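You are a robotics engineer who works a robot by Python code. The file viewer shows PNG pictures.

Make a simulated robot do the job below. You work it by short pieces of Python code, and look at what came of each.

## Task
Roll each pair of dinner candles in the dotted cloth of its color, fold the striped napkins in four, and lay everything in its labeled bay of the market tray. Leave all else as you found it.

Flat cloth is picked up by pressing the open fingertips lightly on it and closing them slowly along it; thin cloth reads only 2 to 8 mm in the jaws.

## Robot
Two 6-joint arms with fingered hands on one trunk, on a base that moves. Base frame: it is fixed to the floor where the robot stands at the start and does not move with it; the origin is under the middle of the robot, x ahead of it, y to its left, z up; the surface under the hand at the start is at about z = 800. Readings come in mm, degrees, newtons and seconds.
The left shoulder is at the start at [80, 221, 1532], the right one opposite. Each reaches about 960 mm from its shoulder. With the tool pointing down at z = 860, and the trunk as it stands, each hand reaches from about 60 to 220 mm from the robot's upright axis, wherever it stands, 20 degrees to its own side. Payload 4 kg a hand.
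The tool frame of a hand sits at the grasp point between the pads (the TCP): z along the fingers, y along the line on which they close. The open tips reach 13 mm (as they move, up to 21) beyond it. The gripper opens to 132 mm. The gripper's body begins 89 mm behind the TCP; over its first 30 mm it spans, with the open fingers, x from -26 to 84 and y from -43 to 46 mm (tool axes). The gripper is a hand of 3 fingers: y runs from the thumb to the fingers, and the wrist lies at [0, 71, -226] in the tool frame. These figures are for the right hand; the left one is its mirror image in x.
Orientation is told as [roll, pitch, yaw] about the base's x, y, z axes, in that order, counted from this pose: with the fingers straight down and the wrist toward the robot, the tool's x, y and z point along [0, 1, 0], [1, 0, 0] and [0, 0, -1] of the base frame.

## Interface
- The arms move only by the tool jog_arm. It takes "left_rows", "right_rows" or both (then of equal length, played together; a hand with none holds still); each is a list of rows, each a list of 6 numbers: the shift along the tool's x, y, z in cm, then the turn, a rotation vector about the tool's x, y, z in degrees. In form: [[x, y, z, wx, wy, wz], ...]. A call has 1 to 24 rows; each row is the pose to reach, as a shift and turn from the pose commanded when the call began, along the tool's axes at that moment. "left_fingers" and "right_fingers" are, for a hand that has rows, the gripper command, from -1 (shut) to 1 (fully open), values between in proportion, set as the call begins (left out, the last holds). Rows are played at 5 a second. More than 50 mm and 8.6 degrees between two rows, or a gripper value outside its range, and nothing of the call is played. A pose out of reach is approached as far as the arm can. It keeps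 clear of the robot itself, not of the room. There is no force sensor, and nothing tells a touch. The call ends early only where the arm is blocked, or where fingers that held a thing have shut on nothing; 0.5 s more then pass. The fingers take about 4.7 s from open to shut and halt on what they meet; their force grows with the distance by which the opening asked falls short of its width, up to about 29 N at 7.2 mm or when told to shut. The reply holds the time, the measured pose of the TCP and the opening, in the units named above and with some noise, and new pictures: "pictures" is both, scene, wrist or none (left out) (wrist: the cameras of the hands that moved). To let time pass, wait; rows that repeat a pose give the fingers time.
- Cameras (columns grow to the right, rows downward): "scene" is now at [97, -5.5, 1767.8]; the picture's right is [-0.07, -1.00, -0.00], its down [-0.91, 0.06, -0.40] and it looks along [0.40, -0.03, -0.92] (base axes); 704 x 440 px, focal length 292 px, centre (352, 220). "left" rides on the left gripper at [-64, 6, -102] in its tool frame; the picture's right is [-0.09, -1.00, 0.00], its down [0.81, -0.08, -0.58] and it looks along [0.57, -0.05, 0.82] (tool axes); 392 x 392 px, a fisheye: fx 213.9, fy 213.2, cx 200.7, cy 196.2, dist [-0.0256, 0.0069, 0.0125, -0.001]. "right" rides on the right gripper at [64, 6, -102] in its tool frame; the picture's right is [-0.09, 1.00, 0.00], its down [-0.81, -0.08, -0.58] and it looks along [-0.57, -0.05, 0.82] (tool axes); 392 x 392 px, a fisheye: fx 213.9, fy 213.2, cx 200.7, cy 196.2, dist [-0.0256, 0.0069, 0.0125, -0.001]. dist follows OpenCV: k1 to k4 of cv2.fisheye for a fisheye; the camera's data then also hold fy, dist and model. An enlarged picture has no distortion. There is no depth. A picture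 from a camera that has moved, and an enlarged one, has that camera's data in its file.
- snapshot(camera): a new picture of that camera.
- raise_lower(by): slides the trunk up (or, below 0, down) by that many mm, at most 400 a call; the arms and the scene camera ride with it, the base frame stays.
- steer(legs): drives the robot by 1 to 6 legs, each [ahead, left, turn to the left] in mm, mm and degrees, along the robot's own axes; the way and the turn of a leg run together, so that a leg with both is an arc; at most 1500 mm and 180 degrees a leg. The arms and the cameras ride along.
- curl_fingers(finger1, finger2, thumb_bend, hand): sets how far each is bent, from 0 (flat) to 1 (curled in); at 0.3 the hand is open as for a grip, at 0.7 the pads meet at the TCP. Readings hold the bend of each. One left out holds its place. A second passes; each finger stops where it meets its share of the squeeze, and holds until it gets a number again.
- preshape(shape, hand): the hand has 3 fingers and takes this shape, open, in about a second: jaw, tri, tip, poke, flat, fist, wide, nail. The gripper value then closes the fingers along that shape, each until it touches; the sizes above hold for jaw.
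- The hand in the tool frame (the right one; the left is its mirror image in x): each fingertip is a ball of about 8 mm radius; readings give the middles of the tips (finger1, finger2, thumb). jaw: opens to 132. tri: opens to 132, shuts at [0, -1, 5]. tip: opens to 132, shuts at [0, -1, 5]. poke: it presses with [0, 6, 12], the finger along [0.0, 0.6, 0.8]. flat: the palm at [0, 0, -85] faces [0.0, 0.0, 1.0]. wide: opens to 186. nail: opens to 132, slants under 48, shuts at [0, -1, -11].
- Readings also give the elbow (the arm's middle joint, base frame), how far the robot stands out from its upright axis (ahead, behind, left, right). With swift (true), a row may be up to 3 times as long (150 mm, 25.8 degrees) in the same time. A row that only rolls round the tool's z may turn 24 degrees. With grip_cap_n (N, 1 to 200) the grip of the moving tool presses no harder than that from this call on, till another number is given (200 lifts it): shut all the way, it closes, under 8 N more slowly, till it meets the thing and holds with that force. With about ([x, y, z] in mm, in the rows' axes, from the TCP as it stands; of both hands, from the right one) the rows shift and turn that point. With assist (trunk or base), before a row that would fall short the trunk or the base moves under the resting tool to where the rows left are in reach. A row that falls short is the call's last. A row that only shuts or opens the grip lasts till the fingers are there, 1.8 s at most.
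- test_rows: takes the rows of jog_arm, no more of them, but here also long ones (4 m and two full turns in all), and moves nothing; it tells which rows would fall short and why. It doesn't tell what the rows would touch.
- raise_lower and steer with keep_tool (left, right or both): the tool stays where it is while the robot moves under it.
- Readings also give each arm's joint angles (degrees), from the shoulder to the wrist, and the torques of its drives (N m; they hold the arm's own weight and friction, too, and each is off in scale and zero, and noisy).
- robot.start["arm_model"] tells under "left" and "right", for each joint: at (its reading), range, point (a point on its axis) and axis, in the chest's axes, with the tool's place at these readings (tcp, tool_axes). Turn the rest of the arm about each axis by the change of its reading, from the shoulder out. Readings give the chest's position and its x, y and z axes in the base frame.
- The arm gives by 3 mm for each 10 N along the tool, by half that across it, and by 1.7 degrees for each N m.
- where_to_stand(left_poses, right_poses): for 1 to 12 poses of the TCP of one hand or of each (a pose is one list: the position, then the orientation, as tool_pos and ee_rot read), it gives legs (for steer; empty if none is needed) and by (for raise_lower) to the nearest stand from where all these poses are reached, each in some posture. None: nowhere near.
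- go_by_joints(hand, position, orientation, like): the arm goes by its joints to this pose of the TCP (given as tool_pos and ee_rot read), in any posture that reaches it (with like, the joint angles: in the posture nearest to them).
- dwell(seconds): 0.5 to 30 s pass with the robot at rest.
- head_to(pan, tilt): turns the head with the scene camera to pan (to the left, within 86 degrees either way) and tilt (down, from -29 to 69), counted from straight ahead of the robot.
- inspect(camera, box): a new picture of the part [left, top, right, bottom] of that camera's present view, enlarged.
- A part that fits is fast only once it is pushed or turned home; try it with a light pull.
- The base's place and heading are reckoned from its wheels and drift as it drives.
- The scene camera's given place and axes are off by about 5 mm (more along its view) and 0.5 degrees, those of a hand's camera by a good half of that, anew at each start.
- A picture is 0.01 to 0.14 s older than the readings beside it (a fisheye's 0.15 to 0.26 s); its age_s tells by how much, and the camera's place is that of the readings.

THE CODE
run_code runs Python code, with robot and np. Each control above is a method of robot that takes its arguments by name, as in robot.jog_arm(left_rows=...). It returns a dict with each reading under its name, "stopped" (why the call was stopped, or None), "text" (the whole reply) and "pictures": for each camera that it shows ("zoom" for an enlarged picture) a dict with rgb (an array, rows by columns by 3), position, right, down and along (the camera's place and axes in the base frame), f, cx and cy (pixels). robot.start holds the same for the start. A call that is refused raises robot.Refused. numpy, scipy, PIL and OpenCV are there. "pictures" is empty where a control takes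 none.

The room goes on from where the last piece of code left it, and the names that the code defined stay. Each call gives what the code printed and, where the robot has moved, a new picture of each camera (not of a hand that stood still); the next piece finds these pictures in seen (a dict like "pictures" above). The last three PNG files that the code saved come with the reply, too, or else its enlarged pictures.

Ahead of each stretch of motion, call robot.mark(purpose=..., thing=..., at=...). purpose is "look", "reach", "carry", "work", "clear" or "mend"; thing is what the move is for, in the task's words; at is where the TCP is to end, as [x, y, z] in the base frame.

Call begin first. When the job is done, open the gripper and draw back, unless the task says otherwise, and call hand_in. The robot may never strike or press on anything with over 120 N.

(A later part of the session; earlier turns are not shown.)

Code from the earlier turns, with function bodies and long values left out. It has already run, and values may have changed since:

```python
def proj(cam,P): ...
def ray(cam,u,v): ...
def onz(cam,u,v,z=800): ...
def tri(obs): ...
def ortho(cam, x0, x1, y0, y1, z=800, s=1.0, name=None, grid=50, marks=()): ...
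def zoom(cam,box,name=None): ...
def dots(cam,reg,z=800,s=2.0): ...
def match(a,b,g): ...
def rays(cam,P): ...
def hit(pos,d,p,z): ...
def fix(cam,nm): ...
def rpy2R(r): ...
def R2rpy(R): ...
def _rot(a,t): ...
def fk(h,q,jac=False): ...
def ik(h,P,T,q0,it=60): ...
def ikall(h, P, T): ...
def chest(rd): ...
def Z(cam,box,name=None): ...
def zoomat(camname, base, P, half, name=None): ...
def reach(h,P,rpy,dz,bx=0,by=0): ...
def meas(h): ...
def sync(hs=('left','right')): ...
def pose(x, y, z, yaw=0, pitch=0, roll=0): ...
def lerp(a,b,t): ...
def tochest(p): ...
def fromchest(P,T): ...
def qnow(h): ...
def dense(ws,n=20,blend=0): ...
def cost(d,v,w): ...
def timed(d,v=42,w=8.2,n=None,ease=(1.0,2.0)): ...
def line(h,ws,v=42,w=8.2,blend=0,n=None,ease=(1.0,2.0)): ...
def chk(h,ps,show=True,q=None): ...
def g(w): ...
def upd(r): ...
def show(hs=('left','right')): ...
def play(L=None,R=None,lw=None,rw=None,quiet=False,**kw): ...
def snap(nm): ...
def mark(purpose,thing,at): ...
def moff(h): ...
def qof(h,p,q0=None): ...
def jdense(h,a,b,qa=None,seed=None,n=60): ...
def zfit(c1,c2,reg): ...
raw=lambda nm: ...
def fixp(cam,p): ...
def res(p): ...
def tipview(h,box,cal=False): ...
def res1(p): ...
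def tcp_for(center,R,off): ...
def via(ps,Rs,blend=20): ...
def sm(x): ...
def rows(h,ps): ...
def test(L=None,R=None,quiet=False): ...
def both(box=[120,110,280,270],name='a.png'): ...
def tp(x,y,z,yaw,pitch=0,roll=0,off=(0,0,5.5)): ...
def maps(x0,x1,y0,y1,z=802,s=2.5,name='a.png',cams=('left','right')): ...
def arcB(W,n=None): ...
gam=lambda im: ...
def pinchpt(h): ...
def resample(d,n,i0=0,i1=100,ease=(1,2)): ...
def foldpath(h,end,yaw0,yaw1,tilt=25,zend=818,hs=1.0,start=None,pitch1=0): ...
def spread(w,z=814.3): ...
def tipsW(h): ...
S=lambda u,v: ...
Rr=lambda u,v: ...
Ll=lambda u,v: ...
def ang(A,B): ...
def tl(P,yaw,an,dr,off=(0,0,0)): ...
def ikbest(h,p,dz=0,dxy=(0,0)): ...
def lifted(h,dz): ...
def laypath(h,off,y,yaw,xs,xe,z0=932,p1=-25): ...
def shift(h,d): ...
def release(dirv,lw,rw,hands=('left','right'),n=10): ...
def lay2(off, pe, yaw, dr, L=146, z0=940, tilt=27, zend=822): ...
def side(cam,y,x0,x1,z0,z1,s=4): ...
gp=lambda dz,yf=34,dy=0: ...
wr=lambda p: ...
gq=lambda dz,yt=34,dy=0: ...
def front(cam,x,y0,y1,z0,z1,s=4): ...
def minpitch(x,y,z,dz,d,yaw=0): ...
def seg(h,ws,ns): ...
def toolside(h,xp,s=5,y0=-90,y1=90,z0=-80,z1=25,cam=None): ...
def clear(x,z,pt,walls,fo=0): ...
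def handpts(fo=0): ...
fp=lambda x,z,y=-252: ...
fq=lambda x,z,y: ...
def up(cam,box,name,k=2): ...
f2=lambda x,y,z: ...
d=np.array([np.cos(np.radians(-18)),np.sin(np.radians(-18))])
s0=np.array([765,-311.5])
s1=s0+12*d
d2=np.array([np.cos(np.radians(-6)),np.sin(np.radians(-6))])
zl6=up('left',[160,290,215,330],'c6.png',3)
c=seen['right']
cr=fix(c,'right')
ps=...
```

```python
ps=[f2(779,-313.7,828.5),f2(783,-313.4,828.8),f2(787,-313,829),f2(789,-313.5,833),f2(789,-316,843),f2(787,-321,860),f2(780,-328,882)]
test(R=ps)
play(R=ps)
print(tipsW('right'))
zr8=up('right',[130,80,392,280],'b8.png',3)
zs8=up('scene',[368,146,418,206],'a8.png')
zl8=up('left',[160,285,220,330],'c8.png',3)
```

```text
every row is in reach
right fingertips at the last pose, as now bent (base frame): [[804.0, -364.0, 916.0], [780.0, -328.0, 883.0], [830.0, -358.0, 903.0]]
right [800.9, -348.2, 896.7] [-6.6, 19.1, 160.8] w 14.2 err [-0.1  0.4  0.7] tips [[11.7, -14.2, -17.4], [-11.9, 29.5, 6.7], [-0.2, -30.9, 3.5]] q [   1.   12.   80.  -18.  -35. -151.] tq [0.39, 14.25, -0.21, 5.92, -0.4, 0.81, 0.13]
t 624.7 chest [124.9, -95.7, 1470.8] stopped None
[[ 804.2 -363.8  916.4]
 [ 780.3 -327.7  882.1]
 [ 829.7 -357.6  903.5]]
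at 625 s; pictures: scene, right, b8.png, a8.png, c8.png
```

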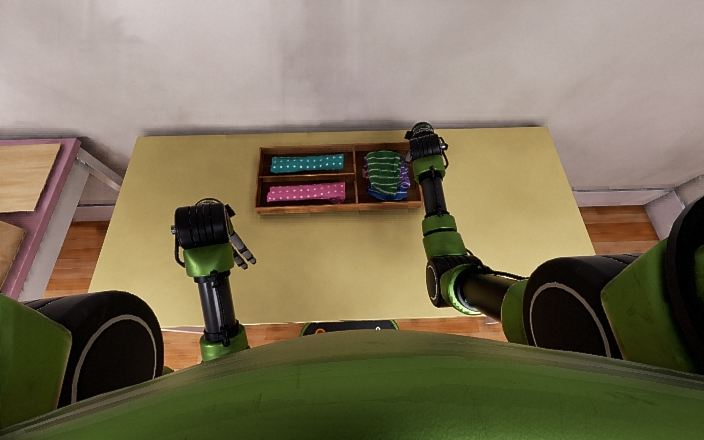

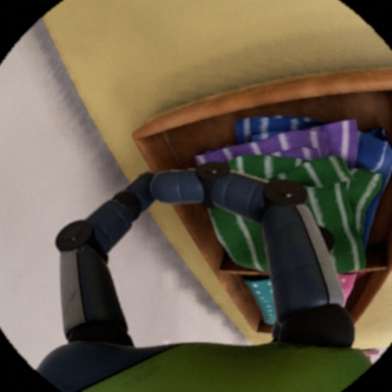

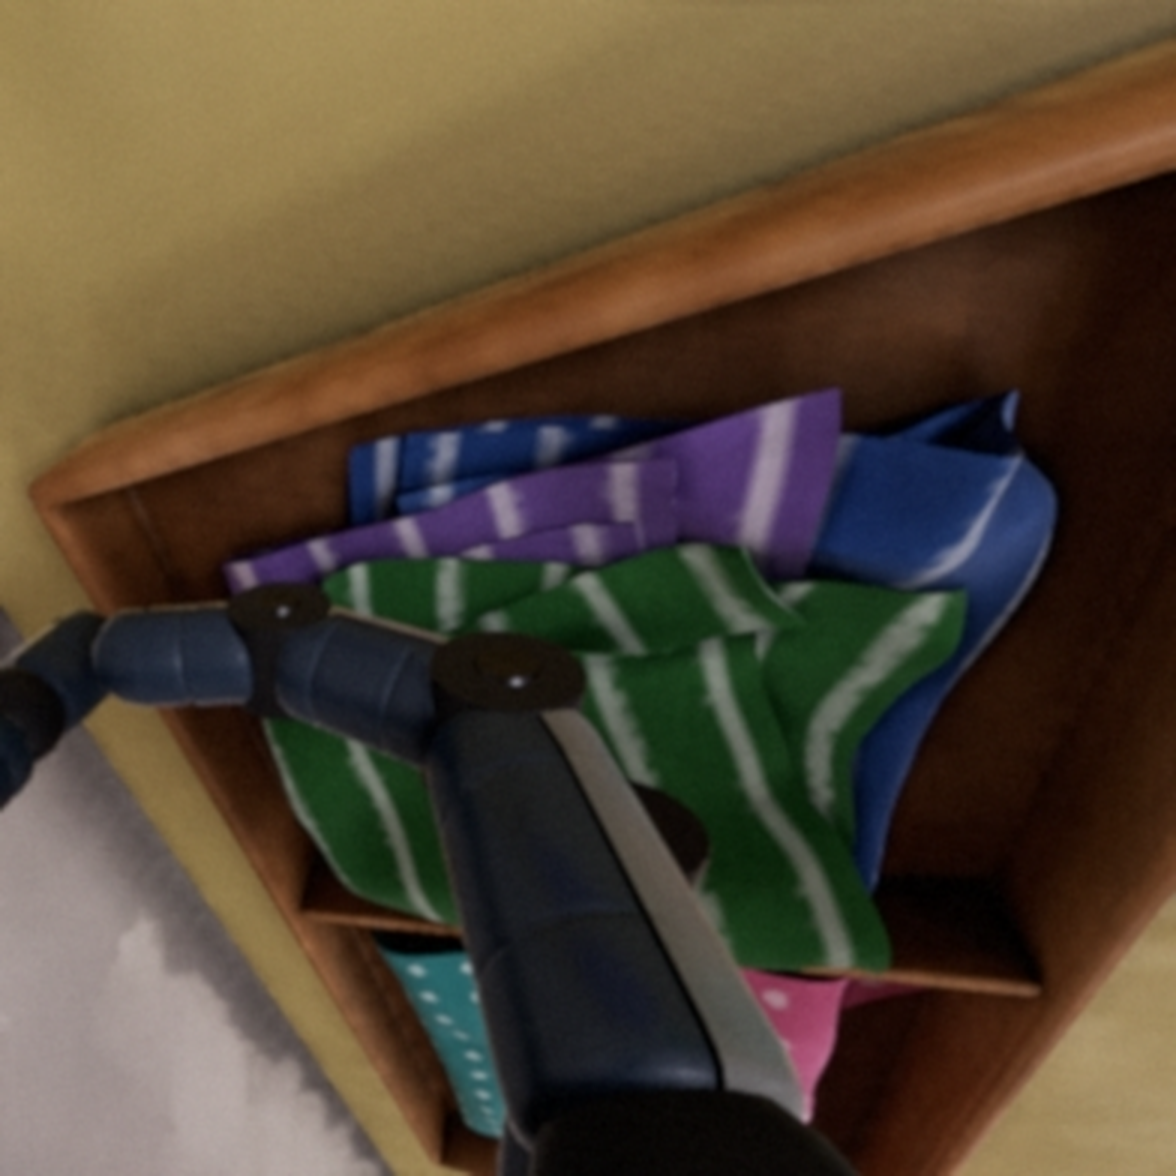

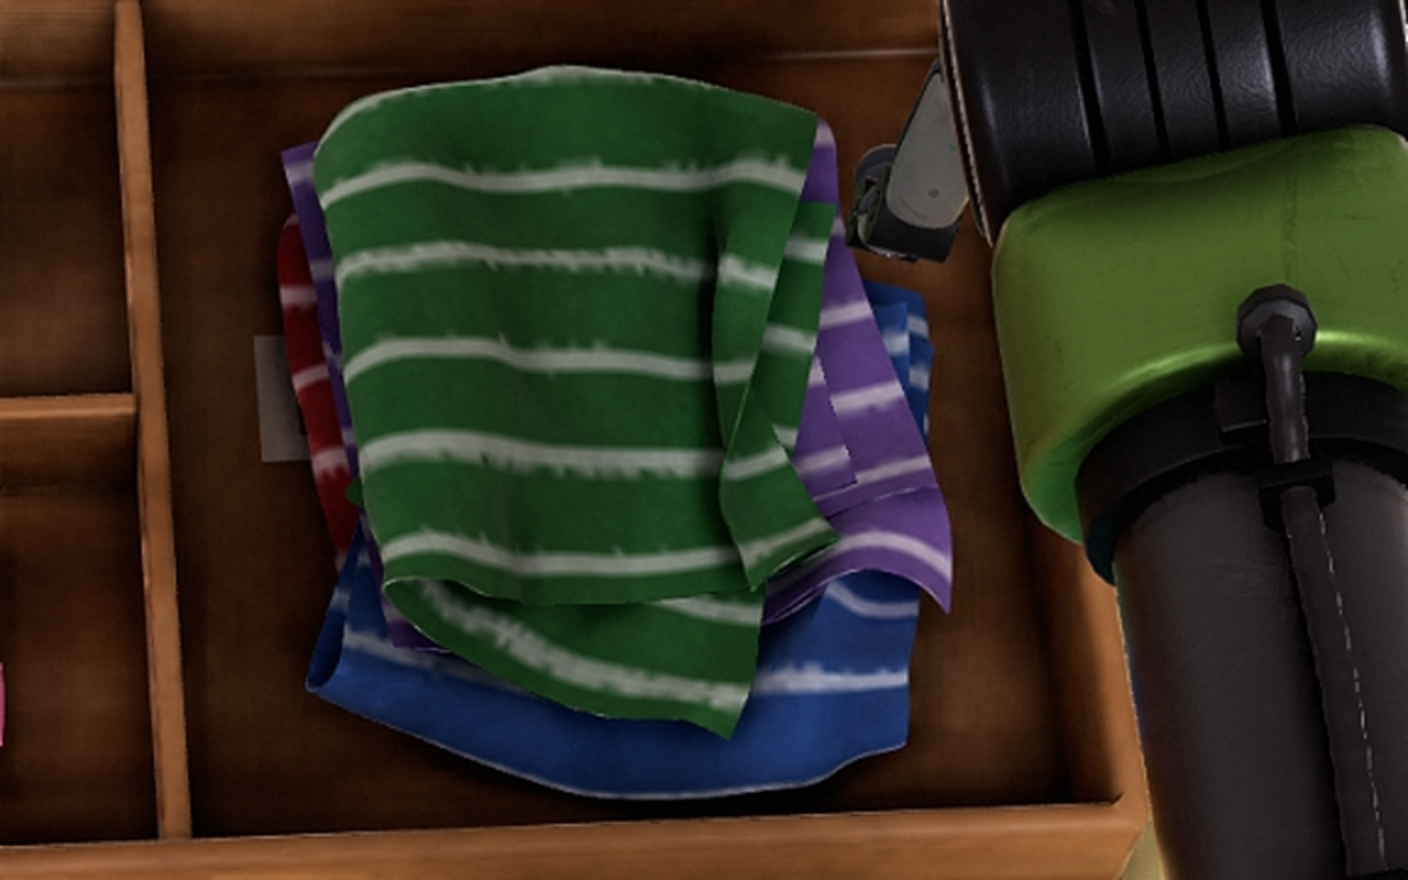

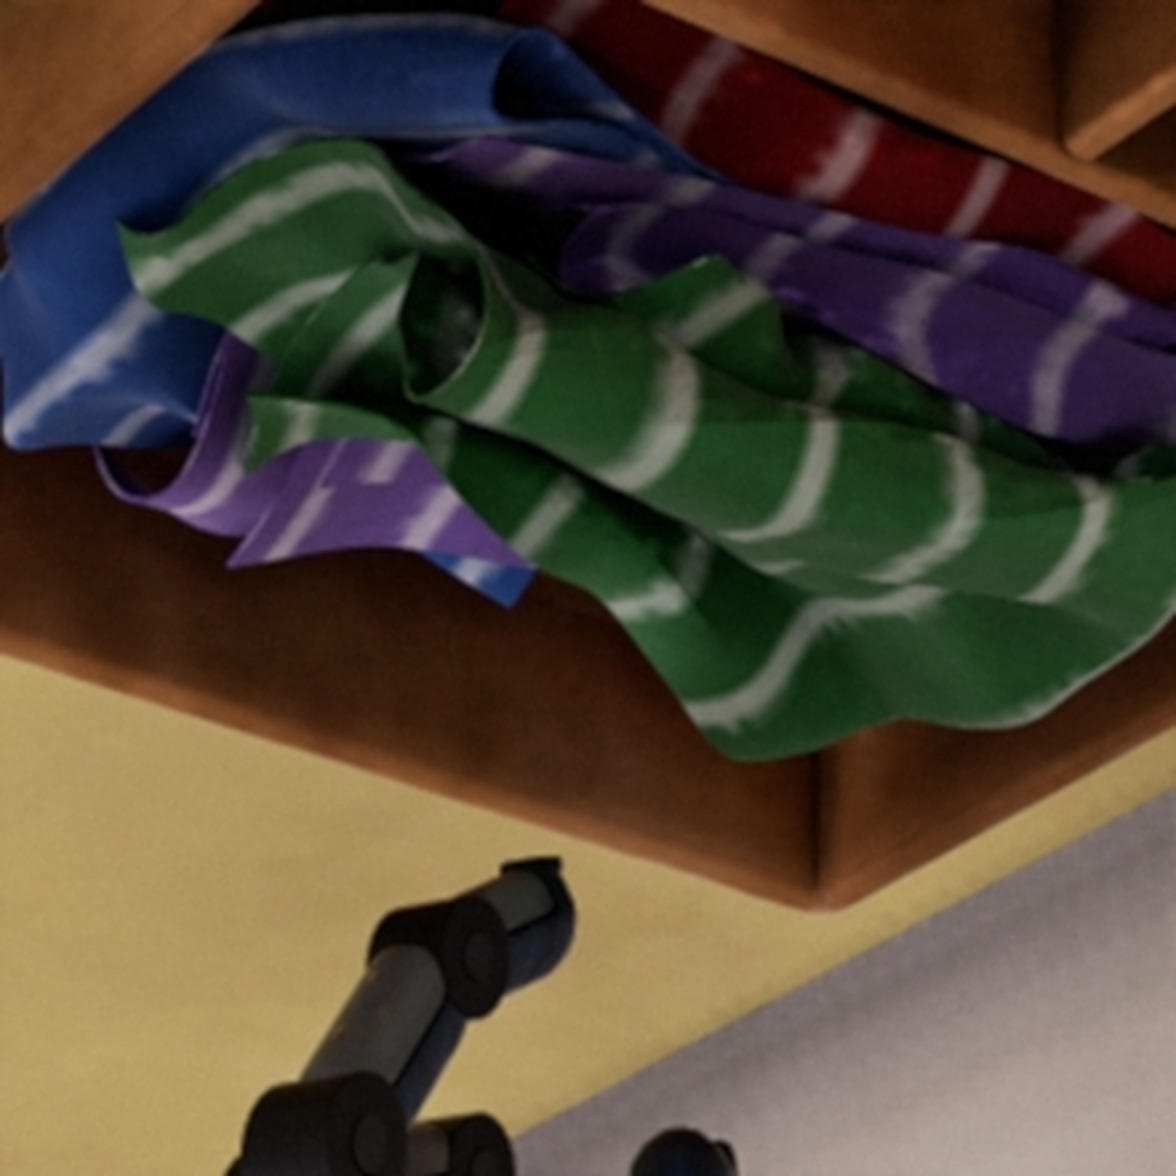

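```python
endp=pose(490,-540,1020,135,-5)
R_=line('right',[pose(770,-375,960,160,-18),endp],blend=40)
print(len(R_)); test(R=R_)
mark('clear','striped napkins',endp[0])
play(R=R_,rw=132)
z9=up('scene',[245,125,435,225],'a9.png')
z10=up('scene',[362,142,428,210],'a10.png')
z11=up('left',[145,200,330,335],'c9.png',3)
```

```text
11
every row is in reach
right fingertips at the last pose, as now bent (base frame): [[490.0, -558.0, 1037.0], [478.0, -510.0, 1013.0], [512.0, -561.0, 1018.0]]
right [489.5, -539.0, 1020.5] [-3.9, 3.5, 134.8] w 131.4 err [-0.5  1.   0.5] tips [[11.5, 74.2, 4.6], [-11.9, 74.4, 5.0], [-0.4, -74.7, 4.0]] q [  39.  -11.  132.   -2.  -78. -172.] tq [0.33, 6.58, -0.38, 5.08, -0.17, 0.53, 0.12]
t 627.3 chest [124.0, -96.0, 1470.8] stopped None
at 627 s; pictures: scene, right, a9.png, a10.png, c9.png
```

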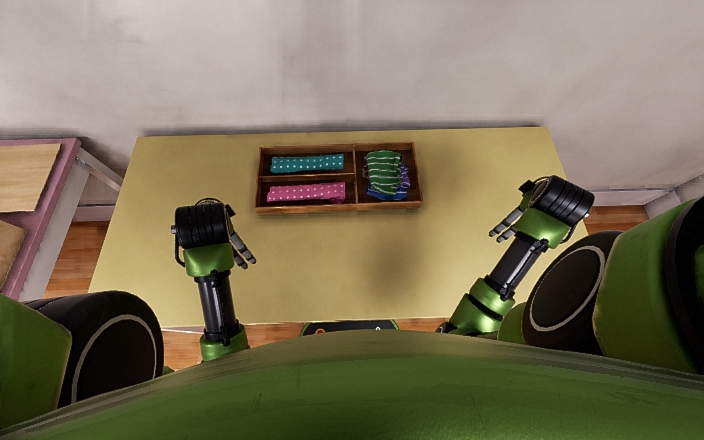

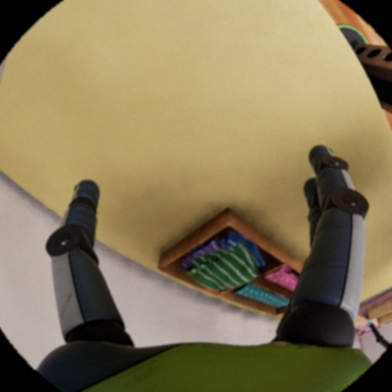

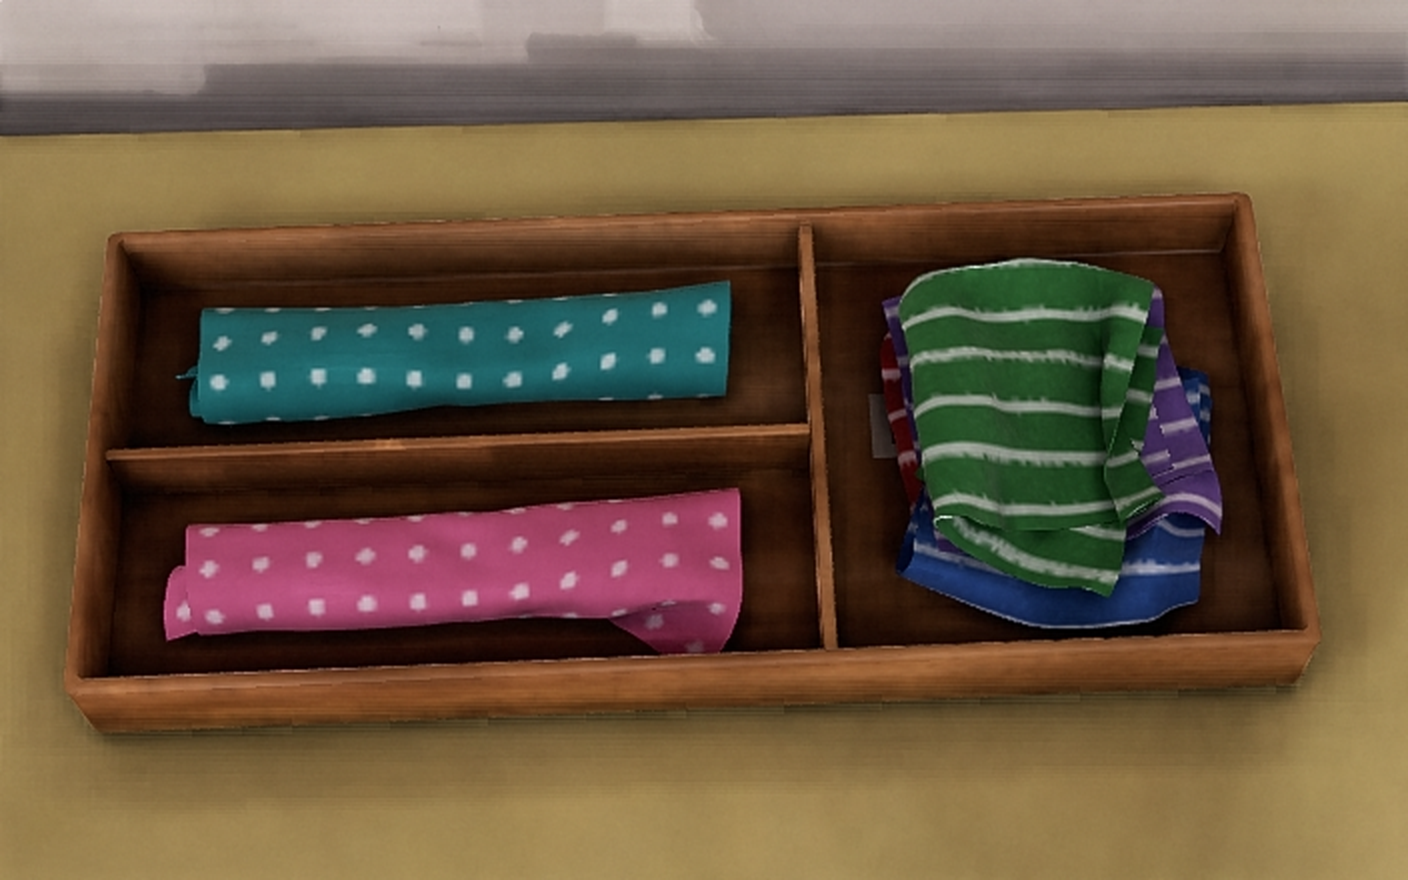

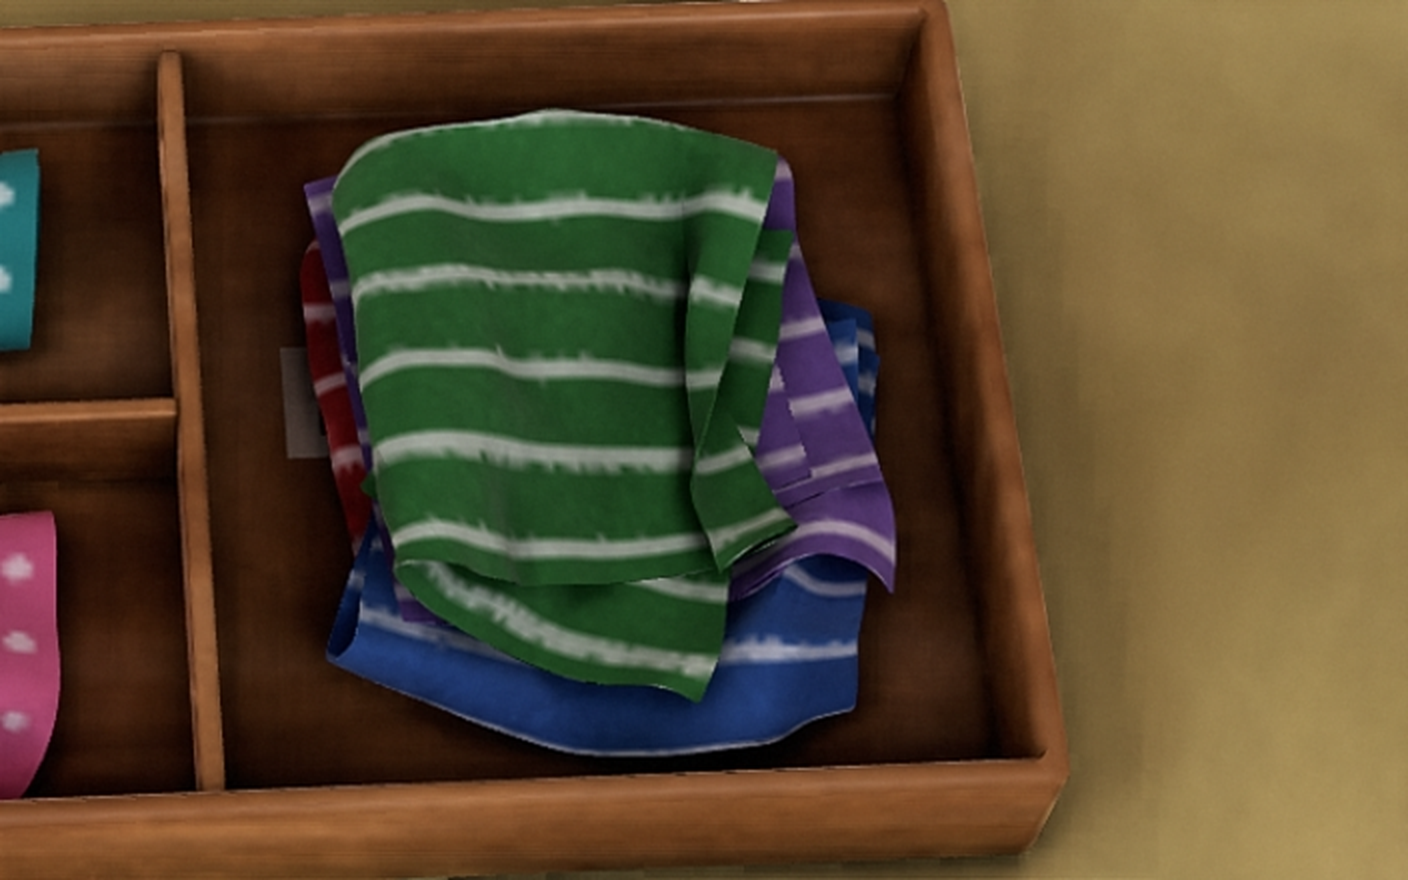

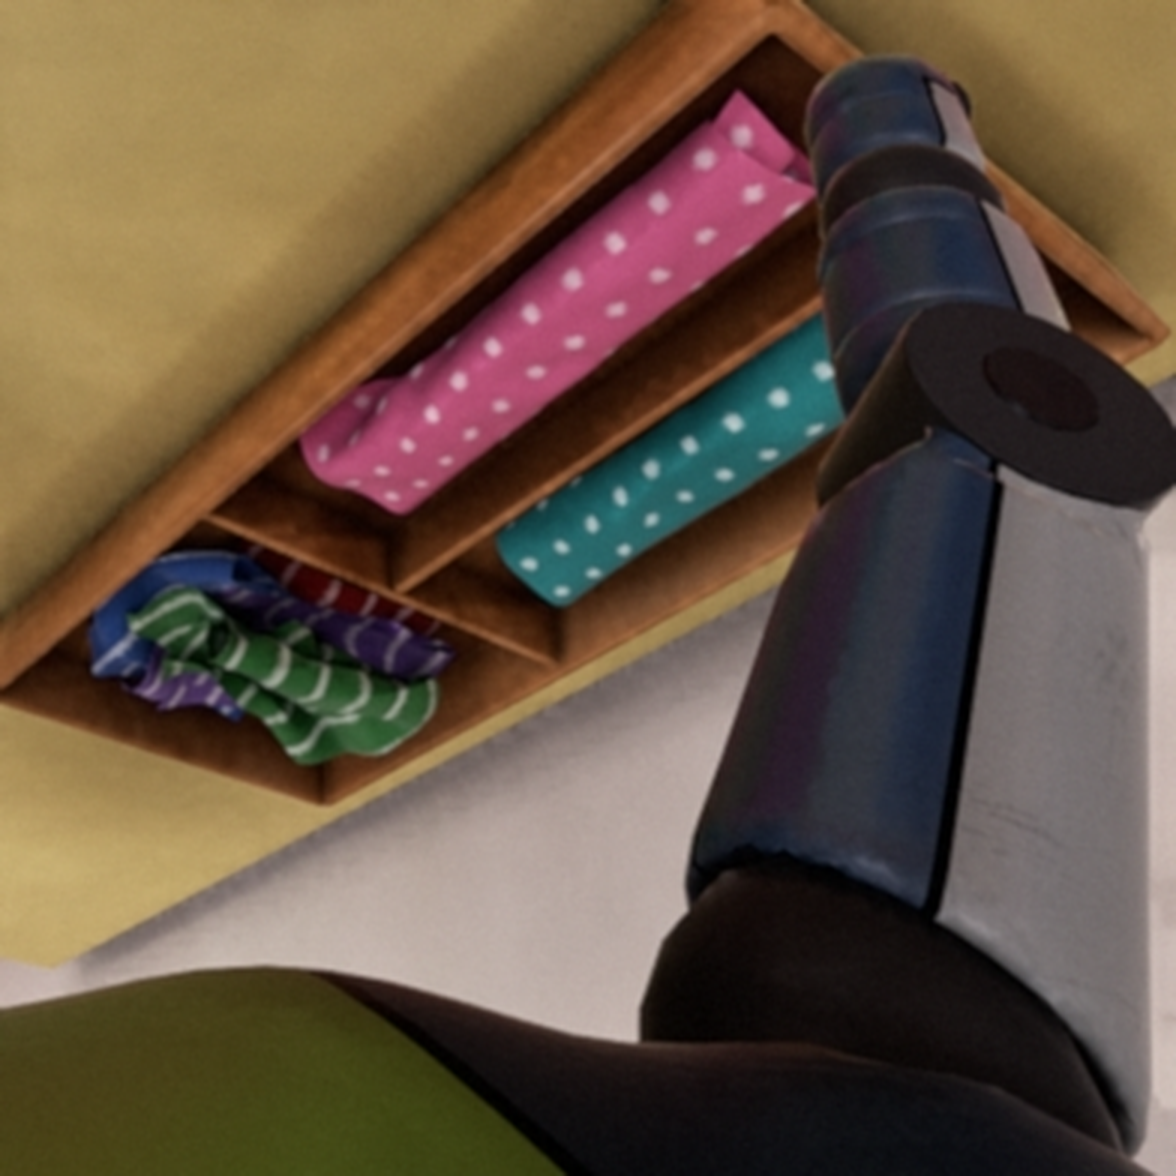

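Request:
hand_in()

```text
Handed in.
```

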